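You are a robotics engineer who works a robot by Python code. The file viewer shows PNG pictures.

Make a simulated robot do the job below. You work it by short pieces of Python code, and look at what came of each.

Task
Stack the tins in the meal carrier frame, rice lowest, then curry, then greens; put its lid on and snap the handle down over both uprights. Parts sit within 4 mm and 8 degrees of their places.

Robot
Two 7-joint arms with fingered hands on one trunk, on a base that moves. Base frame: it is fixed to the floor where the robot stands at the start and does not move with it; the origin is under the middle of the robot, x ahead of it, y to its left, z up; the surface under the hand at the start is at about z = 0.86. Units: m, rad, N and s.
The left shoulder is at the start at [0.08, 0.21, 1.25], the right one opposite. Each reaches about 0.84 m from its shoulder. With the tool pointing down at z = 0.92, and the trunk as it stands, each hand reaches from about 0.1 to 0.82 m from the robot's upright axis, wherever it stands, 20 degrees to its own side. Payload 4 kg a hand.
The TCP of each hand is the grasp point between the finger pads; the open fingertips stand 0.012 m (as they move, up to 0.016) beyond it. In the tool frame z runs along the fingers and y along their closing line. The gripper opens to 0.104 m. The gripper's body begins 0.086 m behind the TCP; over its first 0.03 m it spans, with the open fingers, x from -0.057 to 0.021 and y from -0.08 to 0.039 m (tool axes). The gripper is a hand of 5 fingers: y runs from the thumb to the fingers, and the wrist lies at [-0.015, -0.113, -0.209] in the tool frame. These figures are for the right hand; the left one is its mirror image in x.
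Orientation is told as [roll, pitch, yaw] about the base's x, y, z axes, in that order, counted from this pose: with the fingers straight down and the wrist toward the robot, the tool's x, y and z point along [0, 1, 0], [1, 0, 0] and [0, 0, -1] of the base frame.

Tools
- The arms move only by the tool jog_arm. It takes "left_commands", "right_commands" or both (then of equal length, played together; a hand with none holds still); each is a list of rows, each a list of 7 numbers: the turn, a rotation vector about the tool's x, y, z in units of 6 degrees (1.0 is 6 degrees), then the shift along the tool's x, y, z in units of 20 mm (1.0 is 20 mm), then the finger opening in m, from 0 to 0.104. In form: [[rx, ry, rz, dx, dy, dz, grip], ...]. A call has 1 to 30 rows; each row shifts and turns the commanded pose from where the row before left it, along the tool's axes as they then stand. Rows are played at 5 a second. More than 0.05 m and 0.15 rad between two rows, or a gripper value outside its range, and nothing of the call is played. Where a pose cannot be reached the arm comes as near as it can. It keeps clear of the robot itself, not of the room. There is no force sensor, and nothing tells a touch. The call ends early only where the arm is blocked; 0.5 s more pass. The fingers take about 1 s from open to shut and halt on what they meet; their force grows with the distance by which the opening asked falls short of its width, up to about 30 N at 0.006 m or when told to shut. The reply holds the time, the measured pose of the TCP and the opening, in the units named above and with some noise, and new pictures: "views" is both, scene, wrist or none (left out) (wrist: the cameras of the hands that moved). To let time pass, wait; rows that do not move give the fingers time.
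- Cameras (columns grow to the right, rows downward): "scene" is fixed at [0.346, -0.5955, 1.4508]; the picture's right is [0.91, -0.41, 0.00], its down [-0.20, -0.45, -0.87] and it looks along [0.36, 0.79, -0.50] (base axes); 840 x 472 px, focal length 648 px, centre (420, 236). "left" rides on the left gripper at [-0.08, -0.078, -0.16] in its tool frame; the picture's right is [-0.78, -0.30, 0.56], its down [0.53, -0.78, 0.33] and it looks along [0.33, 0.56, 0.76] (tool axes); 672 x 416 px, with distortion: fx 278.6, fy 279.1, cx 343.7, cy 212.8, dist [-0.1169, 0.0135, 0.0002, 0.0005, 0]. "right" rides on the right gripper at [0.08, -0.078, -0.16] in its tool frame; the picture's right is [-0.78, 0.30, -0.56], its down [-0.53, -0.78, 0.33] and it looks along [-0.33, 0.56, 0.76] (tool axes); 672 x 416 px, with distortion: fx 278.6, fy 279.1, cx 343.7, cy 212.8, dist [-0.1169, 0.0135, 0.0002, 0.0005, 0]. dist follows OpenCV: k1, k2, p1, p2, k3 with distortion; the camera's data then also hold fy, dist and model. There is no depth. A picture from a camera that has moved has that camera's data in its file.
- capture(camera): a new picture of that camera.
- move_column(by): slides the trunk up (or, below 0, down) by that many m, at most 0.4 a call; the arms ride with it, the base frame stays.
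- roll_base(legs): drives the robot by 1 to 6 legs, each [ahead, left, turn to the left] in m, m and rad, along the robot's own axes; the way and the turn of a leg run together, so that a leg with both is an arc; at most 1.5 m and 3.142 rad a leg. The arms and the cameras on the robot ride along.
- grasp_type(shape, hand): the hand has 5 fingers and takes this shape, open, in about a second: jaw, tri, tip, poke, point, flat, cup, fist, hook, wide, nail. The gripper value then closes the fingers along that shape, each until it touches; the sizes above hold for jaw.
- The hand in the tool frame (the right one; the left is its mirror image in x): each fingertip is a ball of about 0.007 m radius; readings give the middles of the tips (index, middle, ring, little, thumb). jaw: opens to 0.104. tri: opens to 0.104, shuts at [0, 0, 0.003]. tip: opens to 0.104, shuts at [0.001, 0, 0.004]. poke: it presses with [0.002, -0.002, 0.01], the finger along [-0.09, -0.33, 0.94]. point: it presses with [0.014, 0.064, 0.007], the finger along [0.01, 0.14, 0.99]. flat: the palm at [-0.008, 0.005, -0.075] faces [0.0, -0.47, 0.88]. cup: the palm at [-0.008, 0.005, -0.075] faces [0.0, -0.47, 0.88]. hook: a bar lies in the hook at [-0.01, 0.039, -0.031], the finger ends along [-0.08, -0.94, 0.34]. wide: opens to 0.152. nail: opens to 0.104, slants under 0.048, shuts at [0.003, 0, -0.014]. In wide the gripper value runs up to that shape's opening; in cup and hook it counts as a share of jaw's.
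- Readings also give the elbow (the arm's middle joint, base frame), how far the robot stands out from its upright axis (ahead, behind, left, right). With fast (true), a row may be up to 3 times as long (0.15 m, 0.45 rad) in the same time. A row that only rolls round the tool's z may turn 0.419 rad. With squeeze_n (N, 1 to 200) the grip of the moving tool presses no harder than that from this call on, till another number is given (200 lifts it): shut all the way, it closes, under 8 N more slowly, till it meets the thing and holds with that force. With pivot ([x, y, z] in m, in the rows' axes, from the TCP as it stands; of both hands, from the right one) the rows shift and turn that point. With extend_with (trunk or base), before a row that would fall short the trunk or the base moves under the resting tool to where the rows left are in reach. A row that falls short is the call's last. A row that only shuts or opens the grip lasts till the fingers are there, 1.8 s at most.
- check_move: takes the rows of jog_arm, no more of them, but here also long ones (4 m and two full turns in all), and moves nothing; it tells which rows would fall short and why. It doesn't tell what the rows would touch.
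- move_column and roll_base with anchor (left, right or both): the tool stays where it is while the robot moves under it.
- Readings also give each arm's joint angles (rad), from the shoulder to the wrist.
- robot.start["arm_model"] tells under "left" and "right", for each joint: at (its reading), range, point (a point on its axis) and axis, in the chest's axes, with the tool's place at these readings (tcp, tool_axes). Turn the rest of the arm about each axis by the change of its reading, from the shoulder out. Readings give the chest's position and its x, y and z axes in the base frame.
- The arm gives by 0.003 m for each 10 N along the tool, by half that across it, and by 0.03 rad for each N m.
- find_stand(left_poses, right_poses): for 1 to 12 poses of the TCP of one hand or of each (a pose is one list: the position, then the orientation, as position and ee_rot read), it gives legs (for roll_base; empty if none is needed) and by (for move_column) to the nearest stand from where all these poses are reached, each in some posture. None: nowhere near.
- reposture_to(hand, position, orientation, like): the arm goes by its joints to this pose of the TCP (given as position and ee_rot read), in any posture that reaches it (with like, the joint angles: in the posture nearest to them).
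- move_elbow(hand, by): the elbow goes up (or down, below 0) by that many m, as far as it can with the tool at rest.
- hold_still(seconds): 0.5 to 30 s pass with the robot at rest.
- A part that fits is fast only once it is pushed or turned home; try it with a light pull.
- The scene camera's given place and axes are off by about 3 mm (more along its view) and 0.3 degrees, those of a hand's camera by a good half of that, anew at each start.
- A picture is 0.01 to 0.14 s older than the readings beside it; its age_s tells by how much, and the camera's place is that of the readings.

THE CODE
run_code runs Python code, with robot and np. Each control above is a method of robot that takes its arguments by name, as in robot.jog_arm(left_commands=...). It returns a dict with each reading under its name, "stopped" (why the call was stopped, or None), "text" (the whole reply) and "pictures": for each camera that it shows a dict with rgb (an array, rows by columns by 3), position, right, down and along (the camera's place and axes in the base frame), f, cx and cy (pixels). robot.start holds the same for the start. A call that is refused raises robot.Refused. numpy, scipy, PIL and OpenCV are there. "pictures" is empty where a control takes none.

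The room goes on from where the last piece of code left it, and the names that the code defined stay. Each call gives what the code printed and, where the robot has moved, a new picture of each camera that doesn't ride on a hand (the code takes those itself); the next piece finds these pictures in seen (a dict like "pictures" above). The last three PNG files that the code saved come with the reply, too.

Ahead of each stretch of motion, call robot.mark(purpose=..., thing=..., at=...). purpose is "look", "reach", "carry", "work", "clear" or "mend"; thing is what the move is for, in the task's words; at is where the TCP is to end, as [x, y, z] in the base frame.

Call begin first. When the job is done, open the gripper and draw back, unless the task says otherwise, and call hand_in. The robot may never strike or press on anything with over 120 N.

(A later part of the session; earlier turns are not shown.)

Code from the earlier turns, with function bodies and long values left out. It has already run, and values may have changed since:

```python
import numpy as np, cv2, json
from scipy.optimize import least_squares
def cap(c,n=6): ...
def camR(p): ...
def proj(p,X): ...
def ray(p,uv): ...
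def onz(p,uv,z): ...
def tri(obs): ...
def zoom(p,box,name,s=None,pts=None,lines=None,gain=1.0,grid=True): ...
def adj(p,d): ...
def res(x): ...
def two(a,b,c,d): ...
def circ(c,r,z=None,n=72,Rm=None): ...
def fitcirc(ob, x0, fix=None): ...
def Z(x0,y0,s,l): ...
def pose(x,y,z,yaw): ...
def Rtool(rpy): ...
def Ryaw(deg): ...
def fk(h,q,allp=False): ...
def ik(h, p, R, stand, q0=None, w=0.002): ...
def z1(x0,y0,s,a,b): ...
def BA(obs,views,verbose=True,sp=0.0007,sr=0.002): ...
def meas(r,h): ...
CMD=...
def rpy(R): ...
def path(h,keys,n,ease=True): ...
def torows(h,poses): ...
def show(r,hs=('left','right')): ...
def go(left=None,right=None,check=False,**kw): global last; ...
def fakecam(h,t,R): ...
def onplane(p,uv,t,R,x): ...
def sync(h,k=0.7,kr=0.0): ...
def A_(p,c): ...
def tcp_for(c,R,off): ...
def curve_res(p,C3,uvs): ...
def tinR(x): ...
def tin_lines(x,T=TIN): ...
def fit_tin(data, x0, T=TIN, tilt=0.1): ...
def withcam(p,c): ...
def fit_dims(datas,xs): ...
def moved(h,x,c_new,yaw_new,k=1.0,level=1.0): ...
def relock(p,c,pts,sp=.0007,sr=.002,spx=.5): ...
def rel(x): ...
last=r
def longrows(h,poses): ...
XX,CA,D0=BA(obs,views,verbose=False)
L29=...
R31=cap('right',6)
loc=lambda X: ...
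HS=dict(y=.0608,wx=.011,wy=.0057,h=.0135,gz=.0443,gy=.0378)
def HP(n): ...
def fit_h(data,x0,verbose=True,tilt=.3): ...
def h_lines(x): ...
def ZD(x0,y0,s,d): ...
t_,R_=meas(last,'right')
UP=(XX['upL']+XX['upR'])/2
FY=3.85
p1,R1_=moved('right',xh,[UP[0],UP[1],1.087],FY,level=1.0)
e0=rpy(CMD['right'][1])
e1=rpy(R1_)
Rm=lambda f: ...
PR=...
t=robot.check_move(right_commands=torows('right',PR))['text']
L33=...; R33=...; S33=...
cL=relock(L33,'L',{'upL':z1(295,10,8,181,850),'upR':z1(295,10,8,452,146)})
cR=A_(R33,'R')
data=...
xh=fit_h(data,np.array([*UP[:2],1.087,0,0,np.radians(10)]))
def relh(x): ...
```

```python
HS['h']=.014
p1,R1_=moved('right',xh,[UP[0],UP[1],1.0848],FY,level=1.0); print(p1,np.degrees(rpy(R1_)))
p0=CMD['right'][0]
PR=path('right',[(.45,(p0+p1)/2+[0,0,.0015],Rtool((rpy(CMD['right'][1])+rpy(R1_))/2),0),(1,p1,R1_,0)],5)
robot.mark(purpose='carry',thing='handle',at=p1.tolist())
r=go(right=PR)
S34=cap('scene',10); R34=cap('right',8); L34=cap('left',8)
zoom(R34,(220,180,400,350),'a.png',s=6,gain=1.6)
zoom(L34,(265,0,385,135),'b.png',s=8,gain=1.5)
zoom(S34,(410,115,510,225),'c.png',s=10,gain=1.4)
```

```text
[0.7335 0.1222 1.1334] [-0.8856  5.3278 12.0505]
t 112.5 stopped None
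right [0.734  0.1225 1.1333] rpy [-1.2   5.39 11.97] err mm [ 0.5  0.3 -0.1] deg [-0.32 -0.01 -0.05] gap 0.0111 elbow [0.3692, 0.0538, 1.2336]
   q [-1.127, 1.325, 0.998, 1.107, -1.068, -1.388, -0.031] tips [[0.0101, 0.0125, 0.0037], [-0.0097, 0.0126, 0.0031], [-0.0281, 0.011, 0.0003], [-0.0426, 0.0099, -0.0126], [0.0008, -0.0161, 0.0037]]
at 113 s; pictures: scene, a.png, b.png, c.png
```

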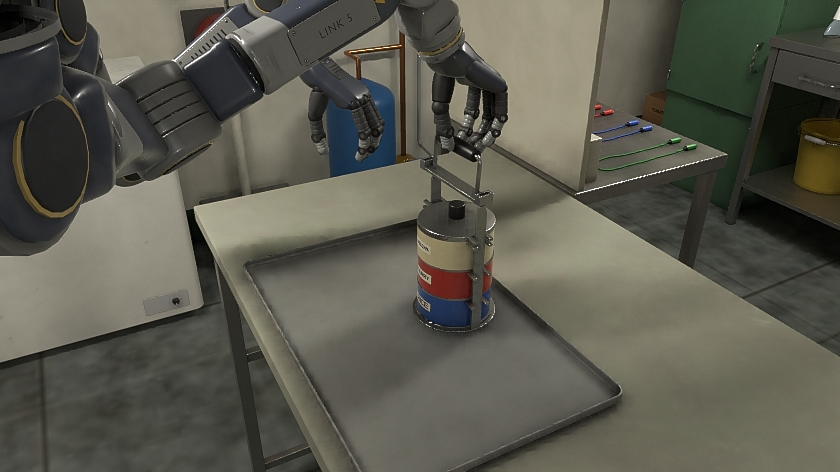

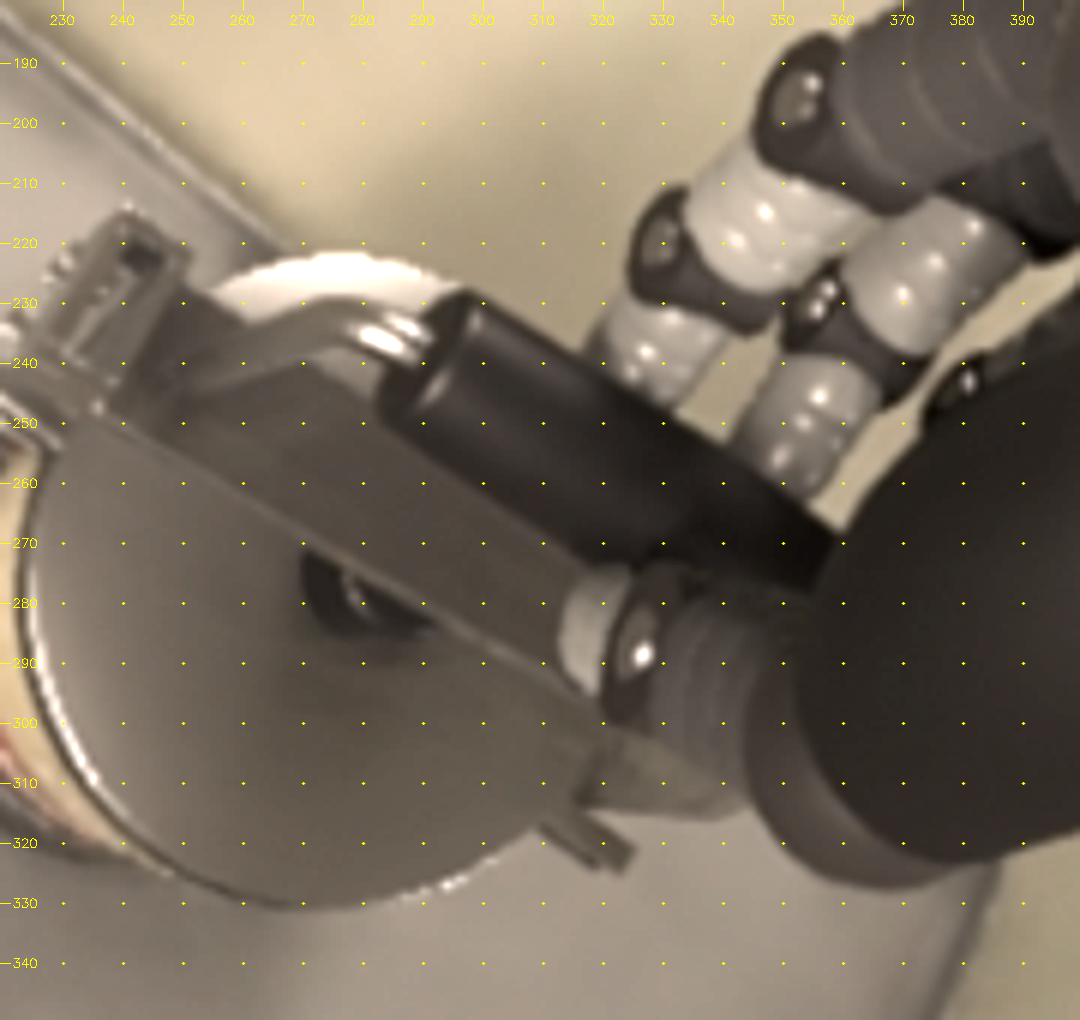

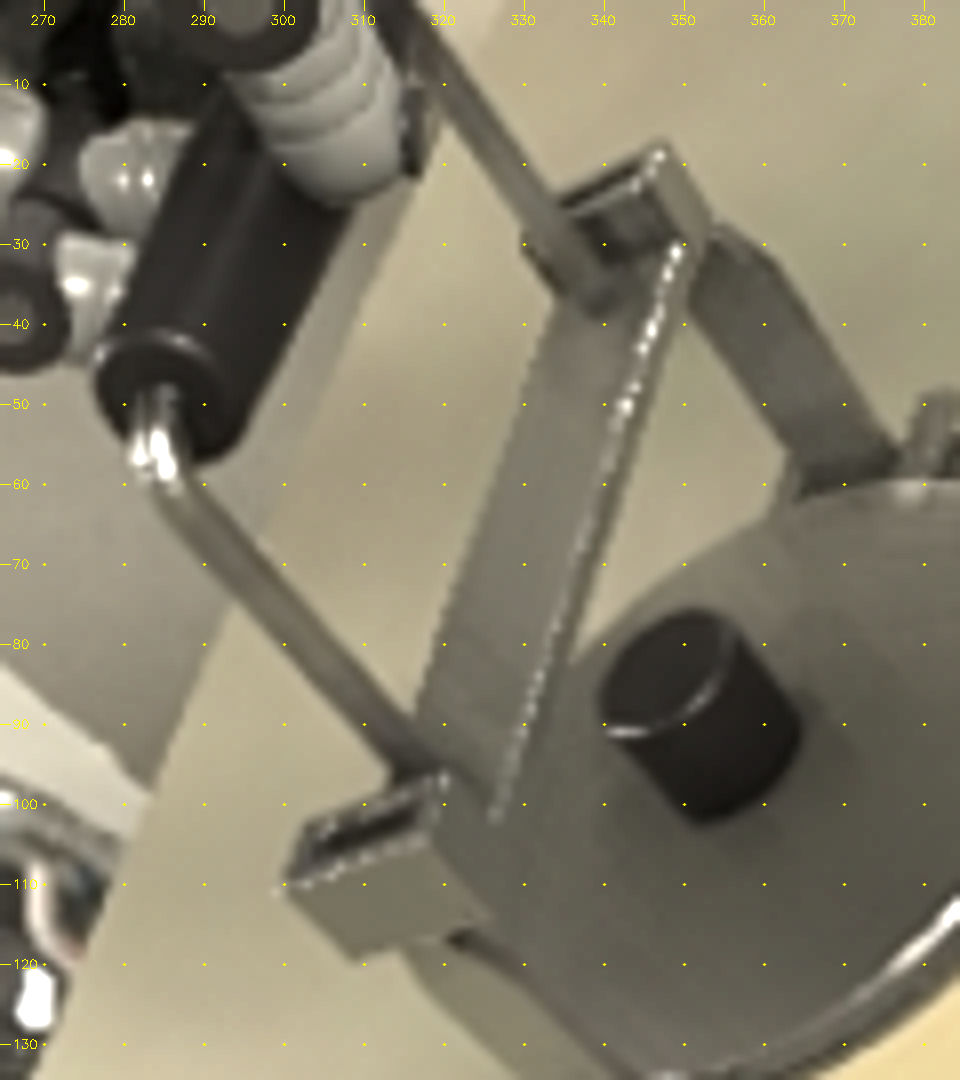

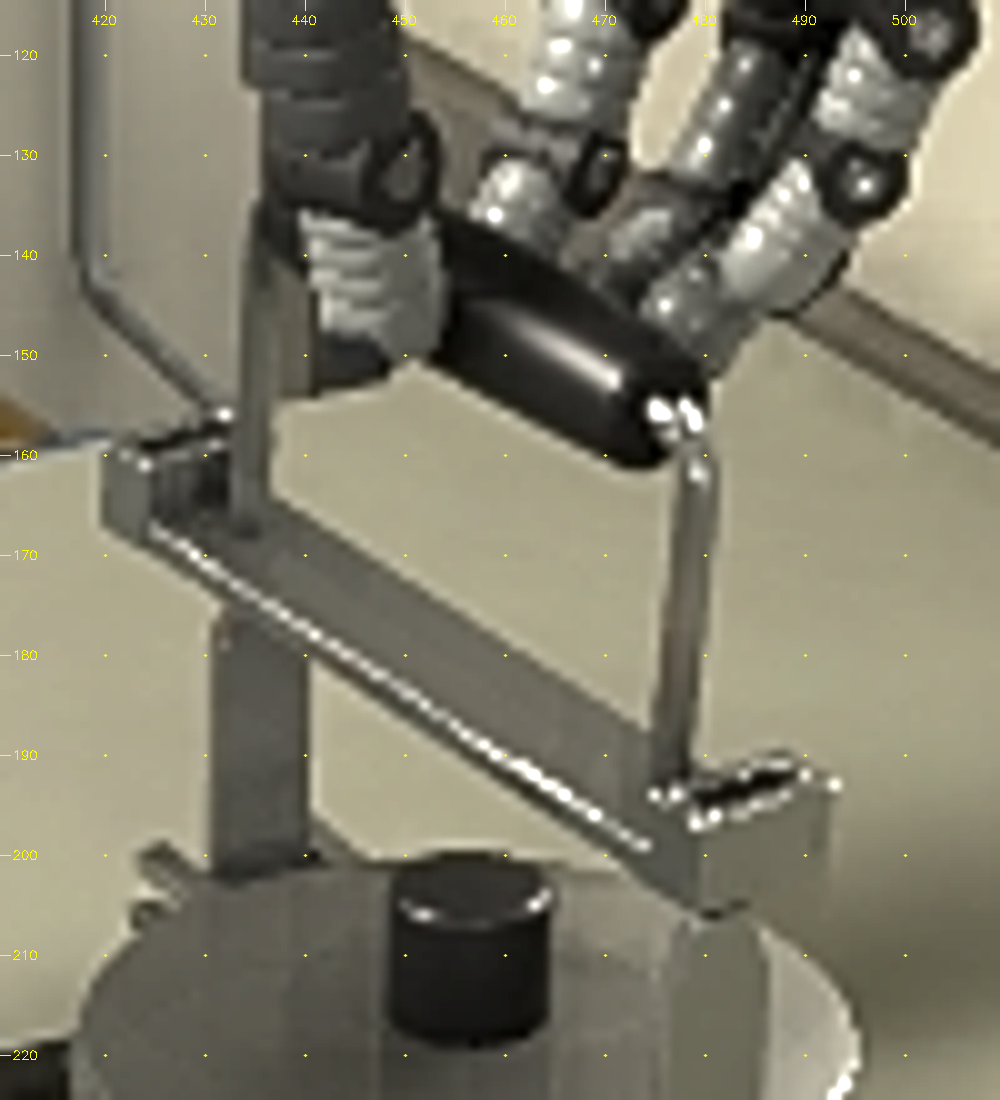

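```python
cR=A_(R34,'R')
data=[(cR,ZD(220,180,6,{'L+o0':(125,207),'L+i0':(192,250),'L-o0':(30,335),'L-i0':(105,385),'Lg':(410,352)}),.7),
(CA['S'],ZD(410,115,10,{'R-o0':(697,826),'R+o0':(836,785),'Rc':(745,786),'R-i0':(652,796),'R-o1':(700,922),'Rg':(668,405),'L-o0':(102,442),'L-o1':(102,524),'Lc':(182,437),'L-i0':(148,467)}),1),
(cL,ZD(265,0,8,{'L+o0':(278,890),'L-o0':(425,840),'L+o1':(352,960),'L-o1':(492,918),'L-i0':(445,775),'Lc':(362,826),'Lg':(157,398),'R-o0':(667,142),'R-o1':(715,228),'Rc':(597,187),'R+i0':(520,242)}),1)]
xh2=fit_h(data,xh); relh(xh2); relh(fit_h(data[1:],xh,False))
t_,R_=meas(last,'right'); print('grip in tool',R_.T@(xh2[:3]+tinR(xh2)@[0,0,HS['gz']]-t_))
for n in ('Lc','Rc'): print(n,'bottom',xh2[:3]+tinR(xh2)@(HP(n)-[0,0,HS['h']]),'before',xh[:3]+tinR(xh)@(HP(n)-[0,0,HS['h']]))
print(XX['upL'],XX['upR'])
zoom(withcam(R34,cR),(210,180,400,350),'a.png',s=6,gain=1.6,lines=h_lines(xh2),pts=[XX['upL'],XX['upR']],grid=False)
zoom(withcam(L34,cL),(265,0,385,135),'b.png',s=8,gain=1.5,lines=h_lines(xh2),pts=[XX['upL'],XX['upR']],grid=False)
zoom(withcam(S34,CA['S']),(410,115,510,225),'c.png',s=10,gain=1.4,lines=h_lines(xh2),pts=[XX['upL'],XX['upR']],grid=False)
```

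```text
handle [0.7303 0.126  1.0849] tilt/yaw [ 4.21  0.57 12.08] rms 0.6
   {'L+o0': [-1.1, -1.0], 'L+i0': [0.4, 0.1], 'L-o0': [-0.9, 2.4], 'L-i0': [0.2, 2.3], 'Lg': [0.8, -0.1]}
   {'R-o0': [1.5, 0.3], 'R+o0': [0.3, -0.0], 'Rc': [0.2, 0.2], 'R-i0': [0.2, -0.4], 'R-o1': [0.1, 0.1], 'Rg': [-0.5, 1.0], 'L-o0': [-0.1, -0.7], 'L-o1': [-0.5, -0.1], 'Lc': [0.5, -0.5], 'L-i0': [0.1, -0.1]}
   {'L+o0': [-0.1, 0.1], 'L-o0': [-0.8, 0.5], 'L+o1': [-0.2, 0.6], 'L-o1': [-0.1, 0.8], 'L-i0': [-0.1, -0.8], 'Lc': [-0.3, 0.6], 'Lg': [1.0, 0.3], 'R-o0': [0.0, -1.0], 'R-o1': [0.4, -1.4], 'Rc': [-0.3, 0.2], 'R+i0': [0.3, 0.1]}
upL rel. to slot (bottom), mm [10.4 -7.1 -8.8]   upR rel. to slot (bottom), mm [-6.9 -5.   0.6]   
handle [0.7301 0.1261 1.085 ] tilt/yaw [ 4.24  0.8  12.27] rms 0.52
upL rel. to slot (bottom), mm [10.8 -7.2 -8.9]   upR rel. to slot (bottom), mm [-6.9 -5.1  0.6]   
grip in tool [ 0.0011 -0.0028  0.0044]
Lc bottom [0.7174 0.1863 1.0755] before [0.72   0.188  1.0739]
Rc bottom [0.7428 0.0678 1.0665] before [0.7465 0.0695 1.0673]
[0.729  0.1822 1.0662] [0.7371 0.0614 1.0667]
at 113 s; pictures: a.png, b.png, c.png
```

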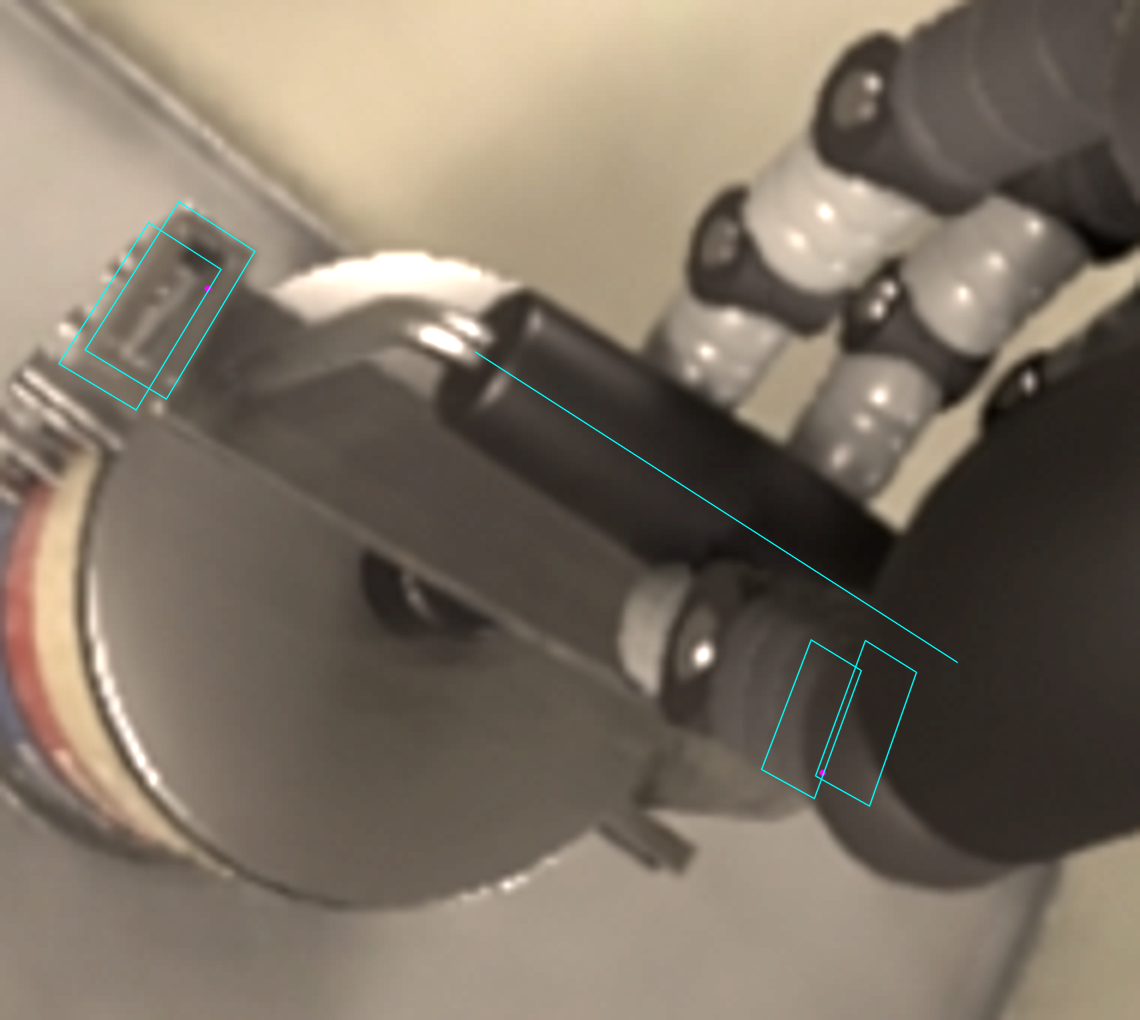

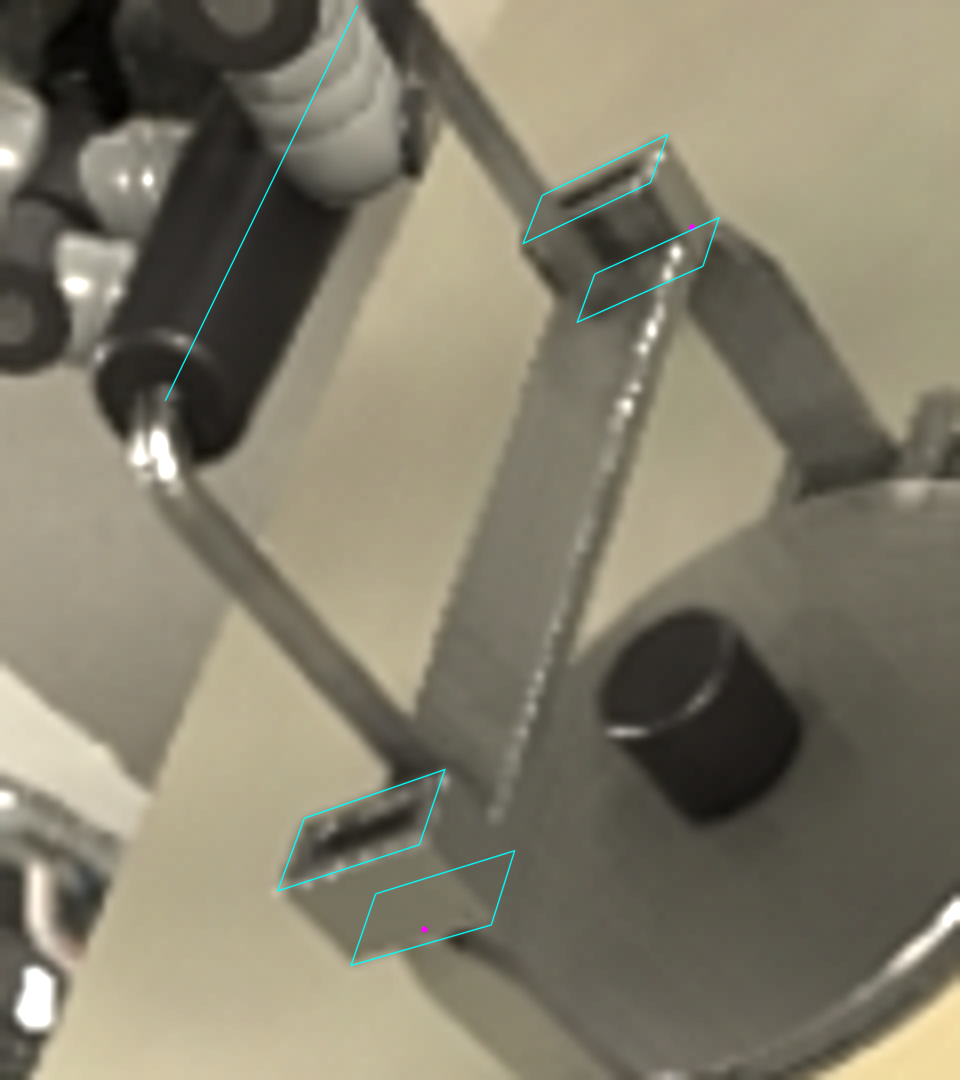

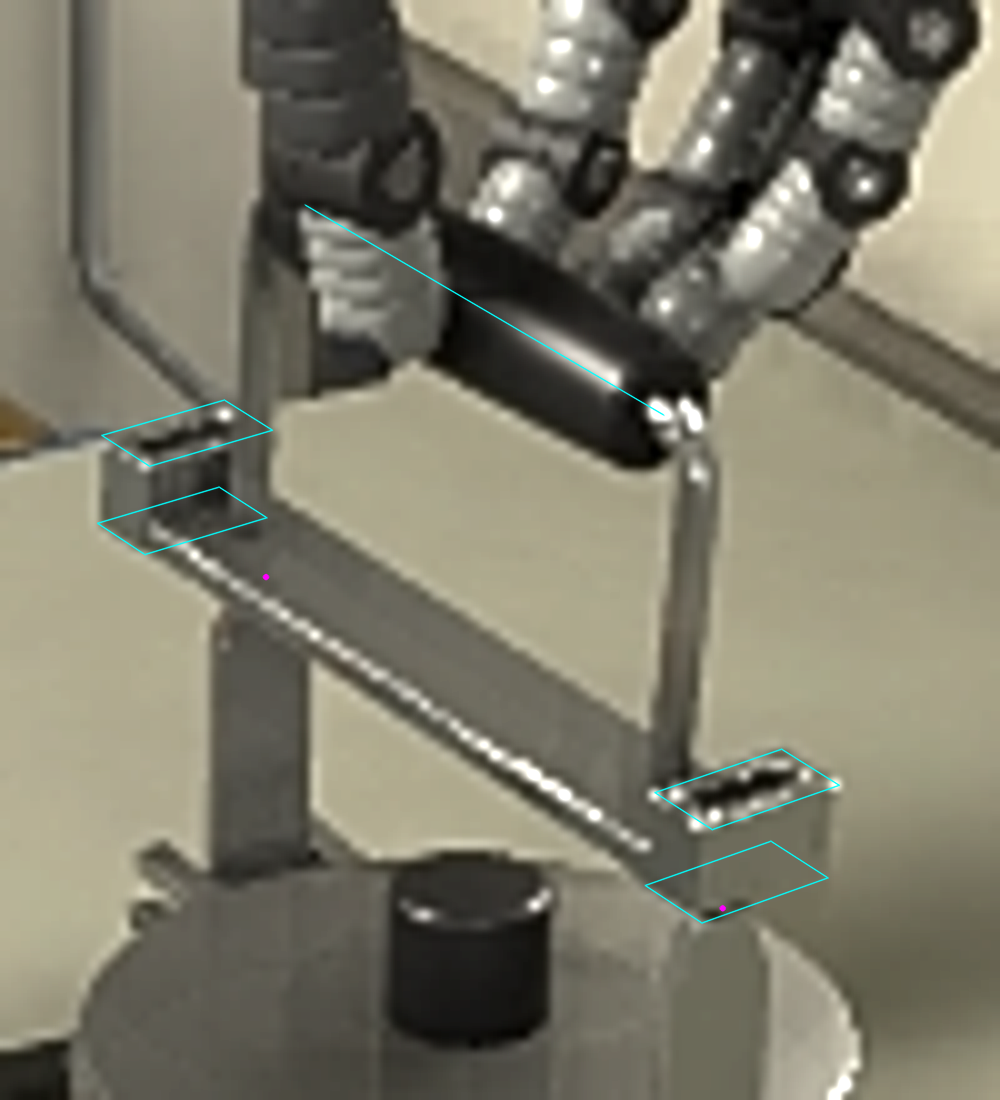

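```python
p0,R0c=CMD['right']
robot.mark(purpose='mend',thing='handle',at=(p0+[0.001,0,.005]).tolist())
r=go(right=[(p0+[0,0,.003],R0c,0.),(p0+[.001,0,.005],R0c,0.)])
S35=cap('scene',10); R35=cap('right',8); L35=cap('left',8)
zoom(R35,(210,180,400,350),'a.png',s=6,gain=1.6)
zoom(L35,(265,0,385,135),'b.png',s=8,gain=1.5)
zoom(S35,(410,115,510,225),'c.png',s=10,gain=1.4)
```

```text
t 113.3 stopped None
right [0.7349 0.1231 1.1379] rpy [-1.09  5.39 12.09] err mm [ 0.4  0.9 -0.5] deg [-0.21  0.01  0.06] gap 0.0111 elbow [0.3733, 0.0582, 1.238]
   q [-1.124, 1.335, 0.993, 1.101, -1.07, -1.396, -0.031] tips [[0.0074, 0.0133, 0.0035], [-0.0113, 0.0127, 0.0019], [-0.028, 0.0087, -0.0004], [-0.0426, 0.0099, -0.0126], [0.0, -0.0164, 0.0031]]
at 113 s; pictures: scene, a.png, b.png, c.png
```

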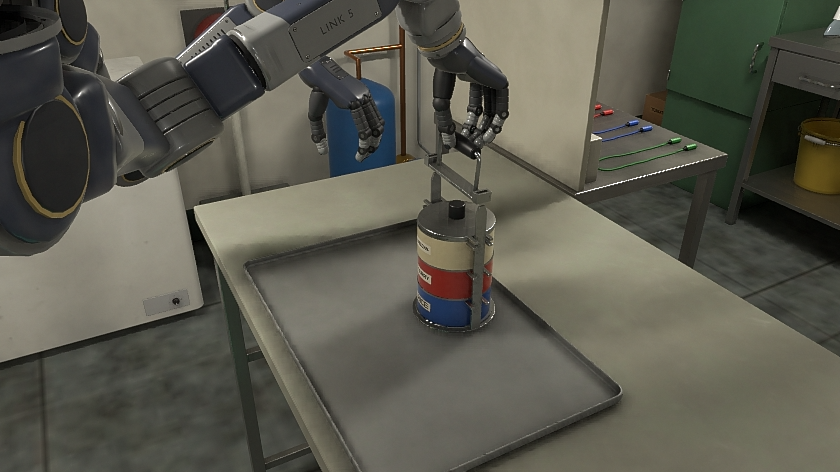

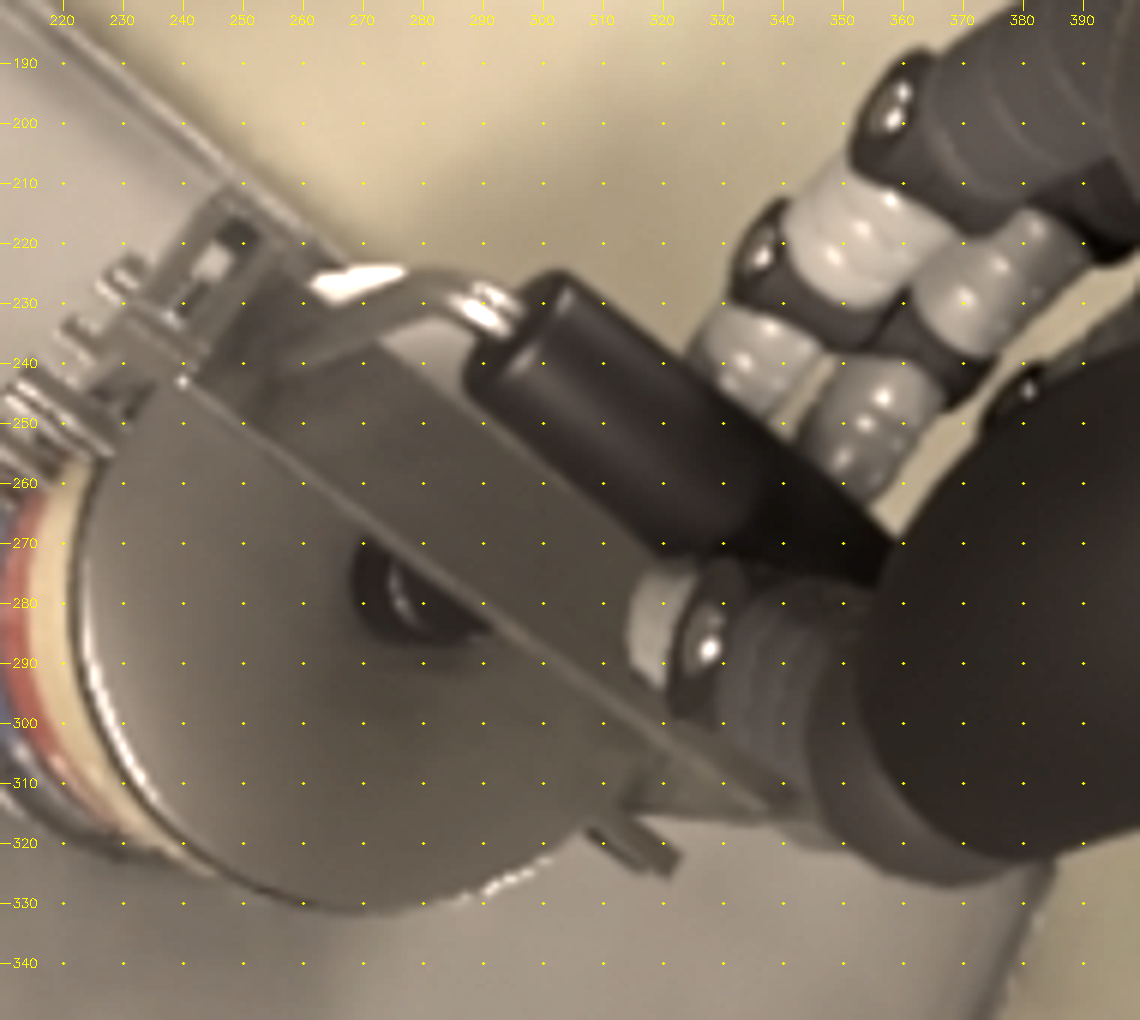

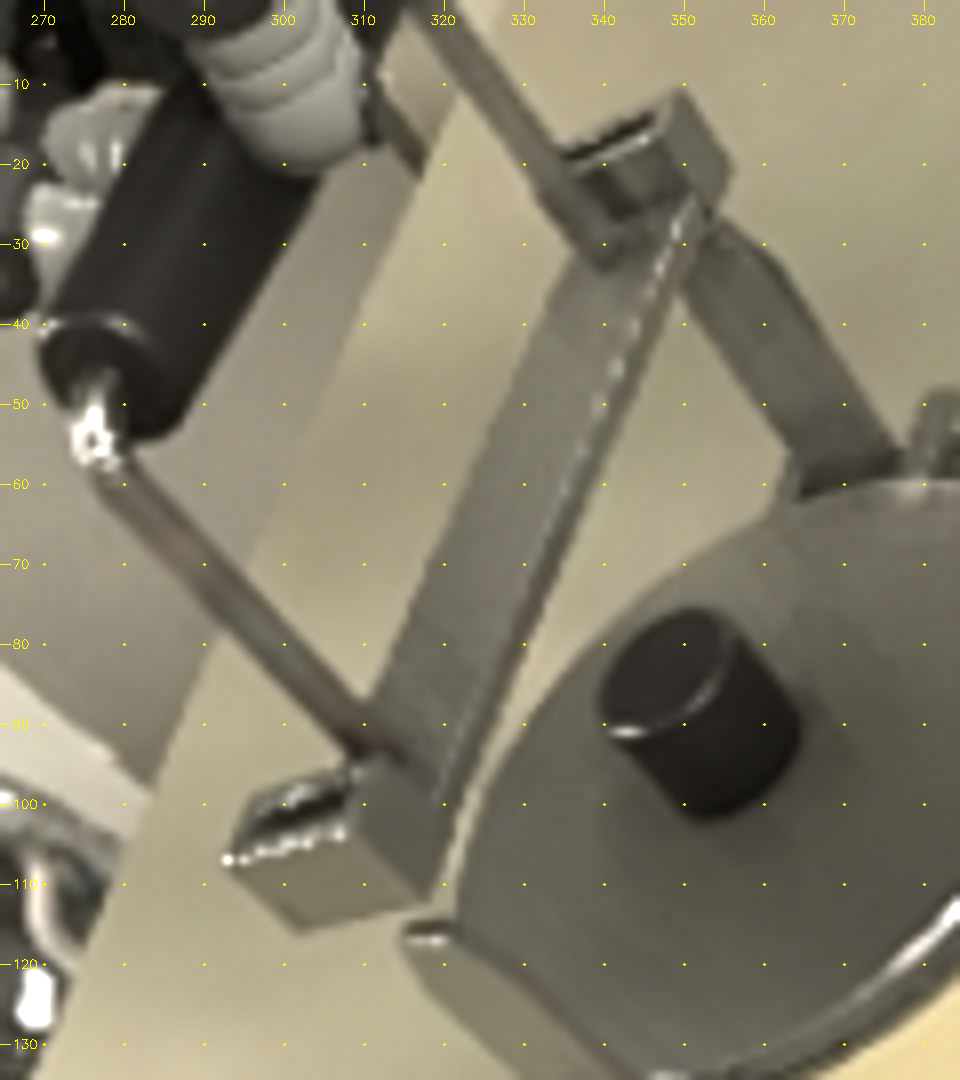

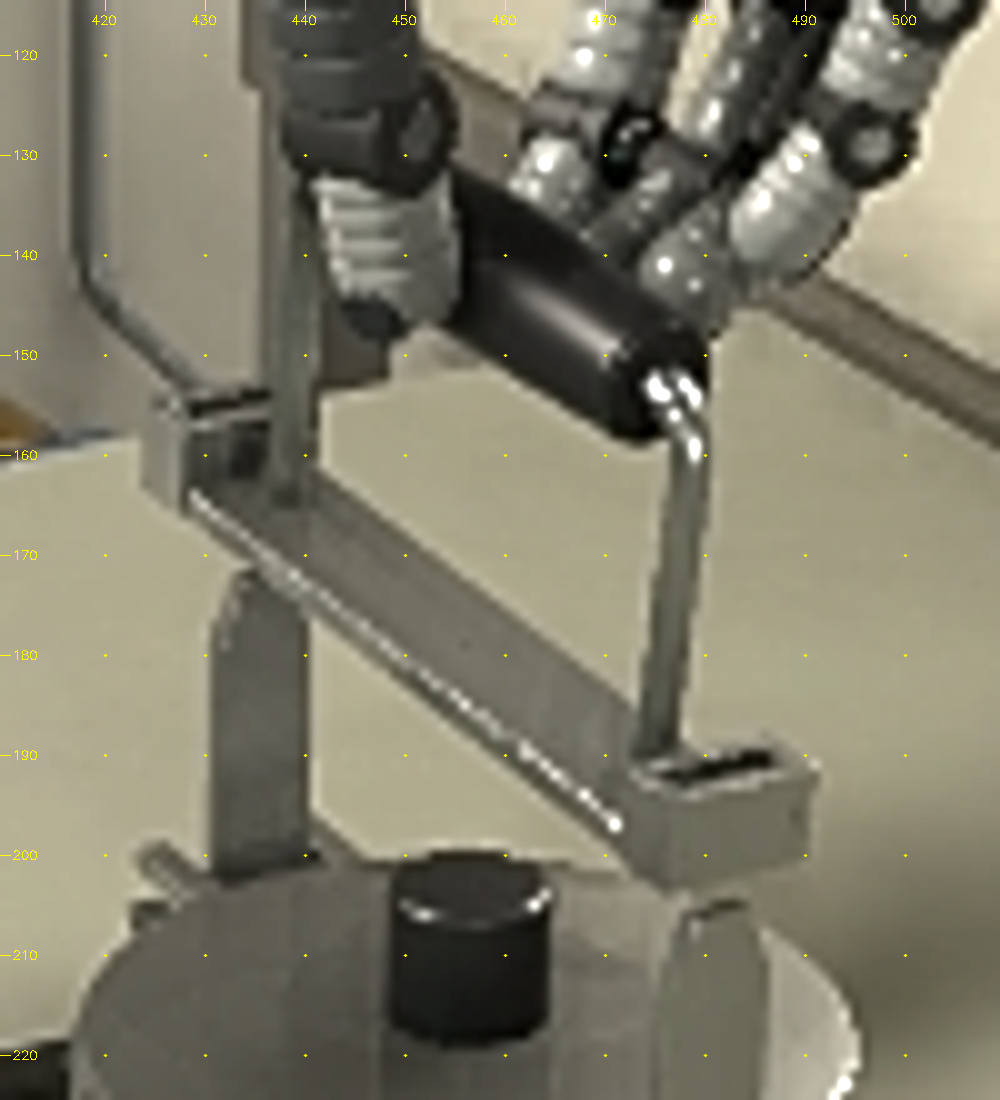

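```python
cR=A_(R35,'R')
cL=relock(L35,'L',{'upL':z1(265,0,8,425,931),'upR':z1(295,10,8,452,146)})
data=[(cR,ZD(210,180,6,{'L+o0':(228,185),'L+i0':(290,232),'L-o0':(133,297),'L-i0':(205,355),'Lg':(505,325)}),.5),
(CA['S'],ZD(410,115,10,{'R-o0':(665,800),'R+o0':(820,775),'Rc':(718,765),'R-i0':(630,768),'R-o1':(665,893),'R+o1':(810,868),'Rg':(668,380),'L-o0':(143,402),'L-o1':(141,488),'Lc':(232,402),'L-i0':(185,430)}),1),
(cL,ZD(265,0,8,{'L+o0':(222,860),'L-o0':(350,830),'L+o1':(301,937),'L-o1':(432,900),'Lc':(297,812),'Lg':(97,378),'R-o0':(683,87),'R-o1':(737,167),'Rc':(610,138)}),1)]
xh3=fit_h(data,xh); relh(xh3); xb=fit_h(data[1:],xh,False); relh(xb)
t_,R_=meas(last,'right'); print('grip in tool',R_.T@(xh3[:3]+tinR(xh3)@[0,0,HS['gz']]-t_))
for n in ('Lc','Rc'): print(n,'bottom',xh3[:3]+tinR(xh3)@(HP(n)-[0,0,HS['h']]))
print(XX['upL'],XX['upR'])
zoom(withcam(R35,cR),(210,180,400,350),'a.png',s=6,gain=1.6,lines=h_lines(xh3),pts=[XX['upL'],XX['upR']],grid=False)
zoom(withcam(L35,cL),(265,0,385,135),'b.png',s=8,gain=1.5,lines=h_lines(xh3),pts=[XX['upL'],XX['upR']],grid=False)
zoom(withcam(S35,CA['S']),(410,115,510,225),'c.png',s=10,gain=1.4,lines=h_lines(xh3),pts=[XX['upL'],XX['upR']],grid=False)
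```

```text
relock [ 0.0005 -0.0001  0.0001 -0.0001  0.0011  0.0007] [ 0.1 -0.2  0.1  0.2]
handle [0.7313 0.1242 1.0896] tilt/yaw [3.48 2.98 6.26] rms 0.58
   {'L+o0': [-1.5, -1.1], 'L+i0': [-0.3, 0.4], 'L-o0': [-2.9, 2.3], 'L-i0': [-2.5, 2.1], 'Lg': [-0.2, -0.8]}
   {'R-o0': [1.6, 0.3], 'R+o0': [-0.0, -0.2], 'Rc': [0.7, 0.4], 'R-i0': [0.1, -0.3], 'R-o1': [0.3, 0.6], 'R+o1': [-0.5, -0.0], 'Rg': [-0.2, 0.6], 'L-o0': [0.6, -0.7], 'L-o1': [0.0, -0.4], 'Lc': [0.4, -0.3], 'L-i0': [0.6, -0.3]}
   {'L+o0': [-0.1, 0.6], 'L-o0': [-0.4, -0.3], 'L+o1': [-0.2, 0.1], 'L-o1': [-0.9, 0.7], 'Lc': [0.3, -0.4], 'Lg': [0.8, 0.4], 'R-o0': [0.1, -0.9], 'R-o1': [0.3, -0.4], 'Rc': [-0.0, -0.2]}
upL rel. to slot (bottom), mm [  5.1  -4.5 -13. ]   upR rel. to slot (bottom), mm [-0.2 -3.6 -4.7]   
handle [0.7311 0.1244 1.0896] tilt/yaw [3.53 3.09 6.52] rms 0.47
upL rel. to slot (bottom), mm [  5.7  -4.8 -13. ]   upR rel. to slot (bottom), mm [-0.2 -3.9 -4.7]   
grip in tool [-0.0012 -0.0012  0.0043]
Lc bottom [0.7241 0.1853 1.0796]
Rc bottom [0.7371 0.0647 1.0716]
[0.729  0.1822 1.0662] [0.7371 0.0614 1.0667]
at 113 s; pictures: a.png, b.png, c.png
```

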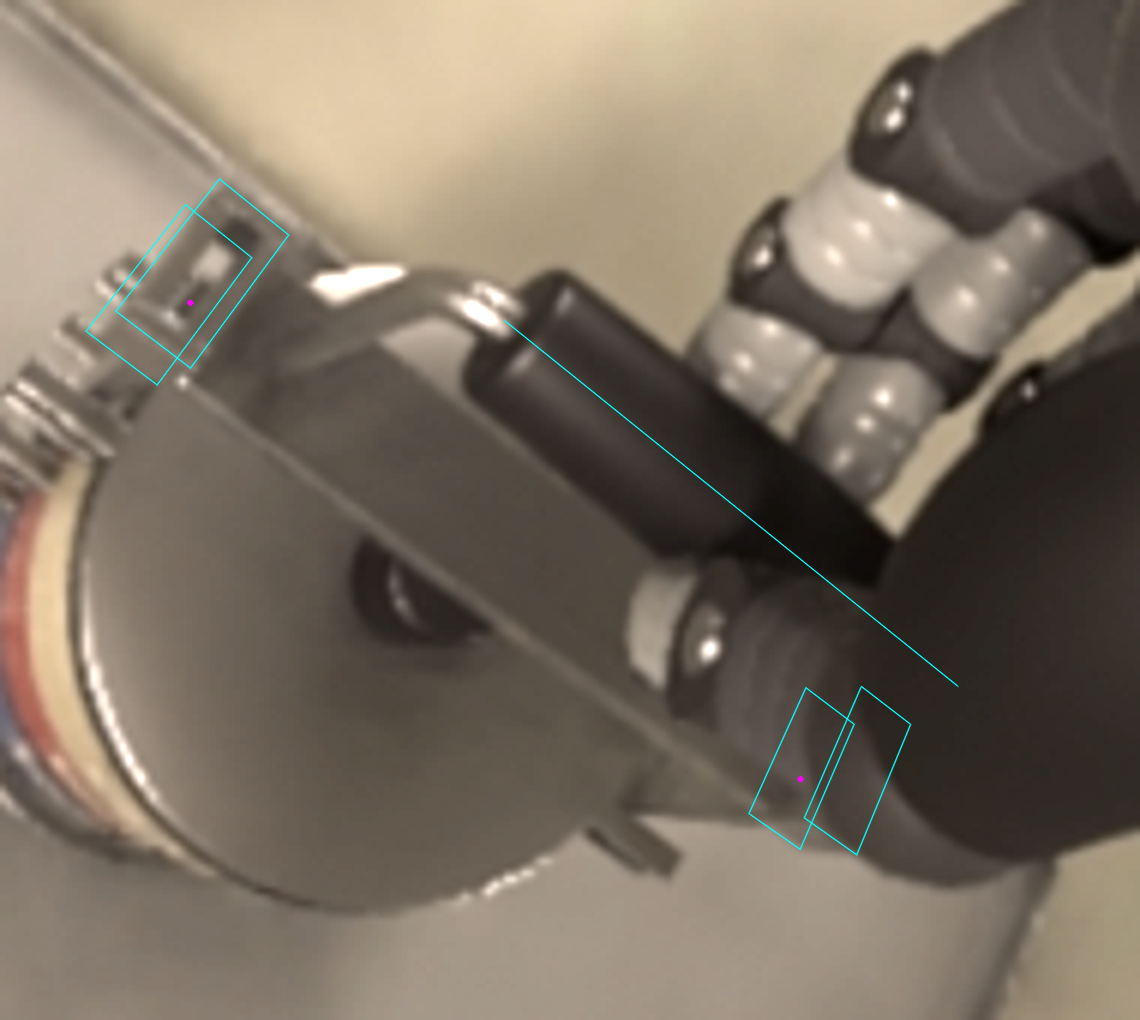

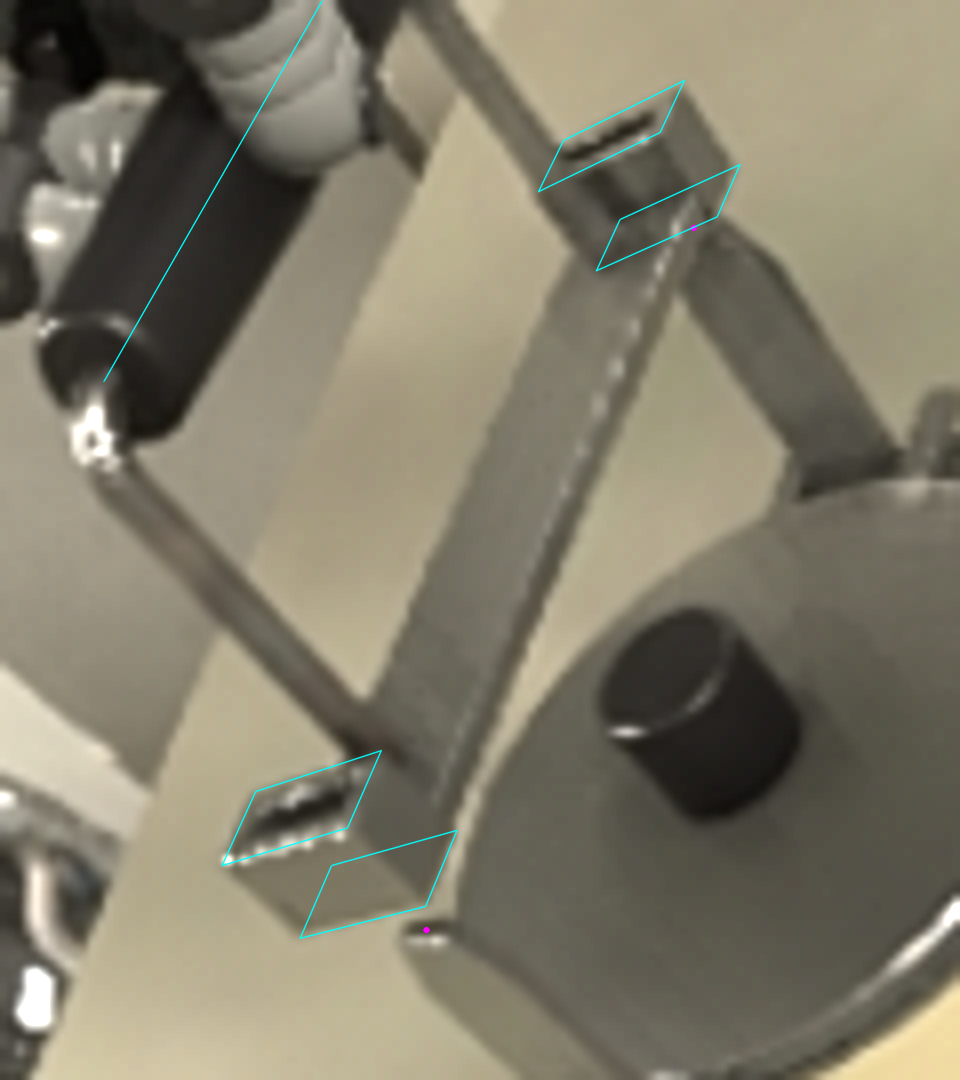

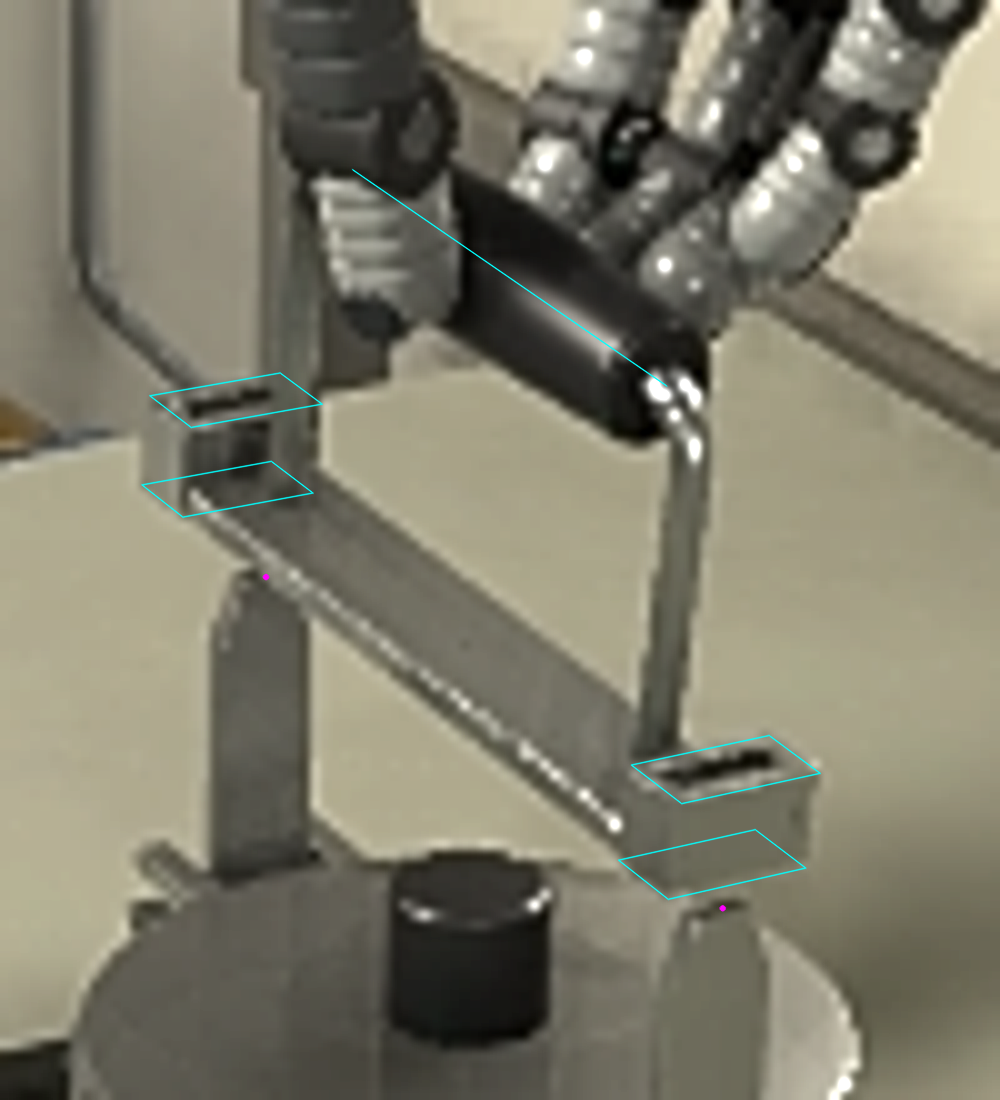

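```python
xm=(xh3+xb)/2
p1,R1_=moved('right',xm,[UP[0],UP[1],1.0850],FY,level=1.0); print(p1,np.degrees(rpy(R1_)))
p0=CMD['right'][0]
PR=path('right',[(.5,(p0+p1)/2+[0,0,.001],Rtool((rpy(CMD['right'][1])+rpy(R1_))/2),0),(1,p1,R1_,0)],4)
robot.mark(purpose='carry',thing='handle',at=p1.tolist())
r=go(right=PR)
S36=cap('scene',10); R36=cap('right',8); L36=cap('left',8)
zoom(R36,(215,190,295,270),'a.png',s=12,gain=1.6)
zoom(L36,(265,0,385,135),'b.png',s=8,gain=1.5)
zoom(S36,(410,115,510,225),'c.png',s=10,gain=1.4)
```

```text
[0.7338 0.1226 1.134 ] [-4.9516  3.0801  9.21  ]
t 114.3 stopped None
right [0.7348 0.1225 1.1325] rpy [-4.93  3.04  8.94] err mm [ 1.  -0.1 -1.5] deg [ 0.03 -0.04 -0.27] gap 0.0111 elbow [0.3593, 0.0546, 1.227]
   q [-1.154, 1.295, 0.951, 1.105, -1.127, -1.368, 0.049] tips [[0.0074, 0.0133, 0.0035], [-0.0113, 0.0127, 0.0019], [-0.028, 0.0087, -0.0004], [-0.0426, 0.0099, -0.0126], [0.0, -0.0164, 0.0031]]
at 114 s; pictures: scene, a.png, b.png, c.png
```

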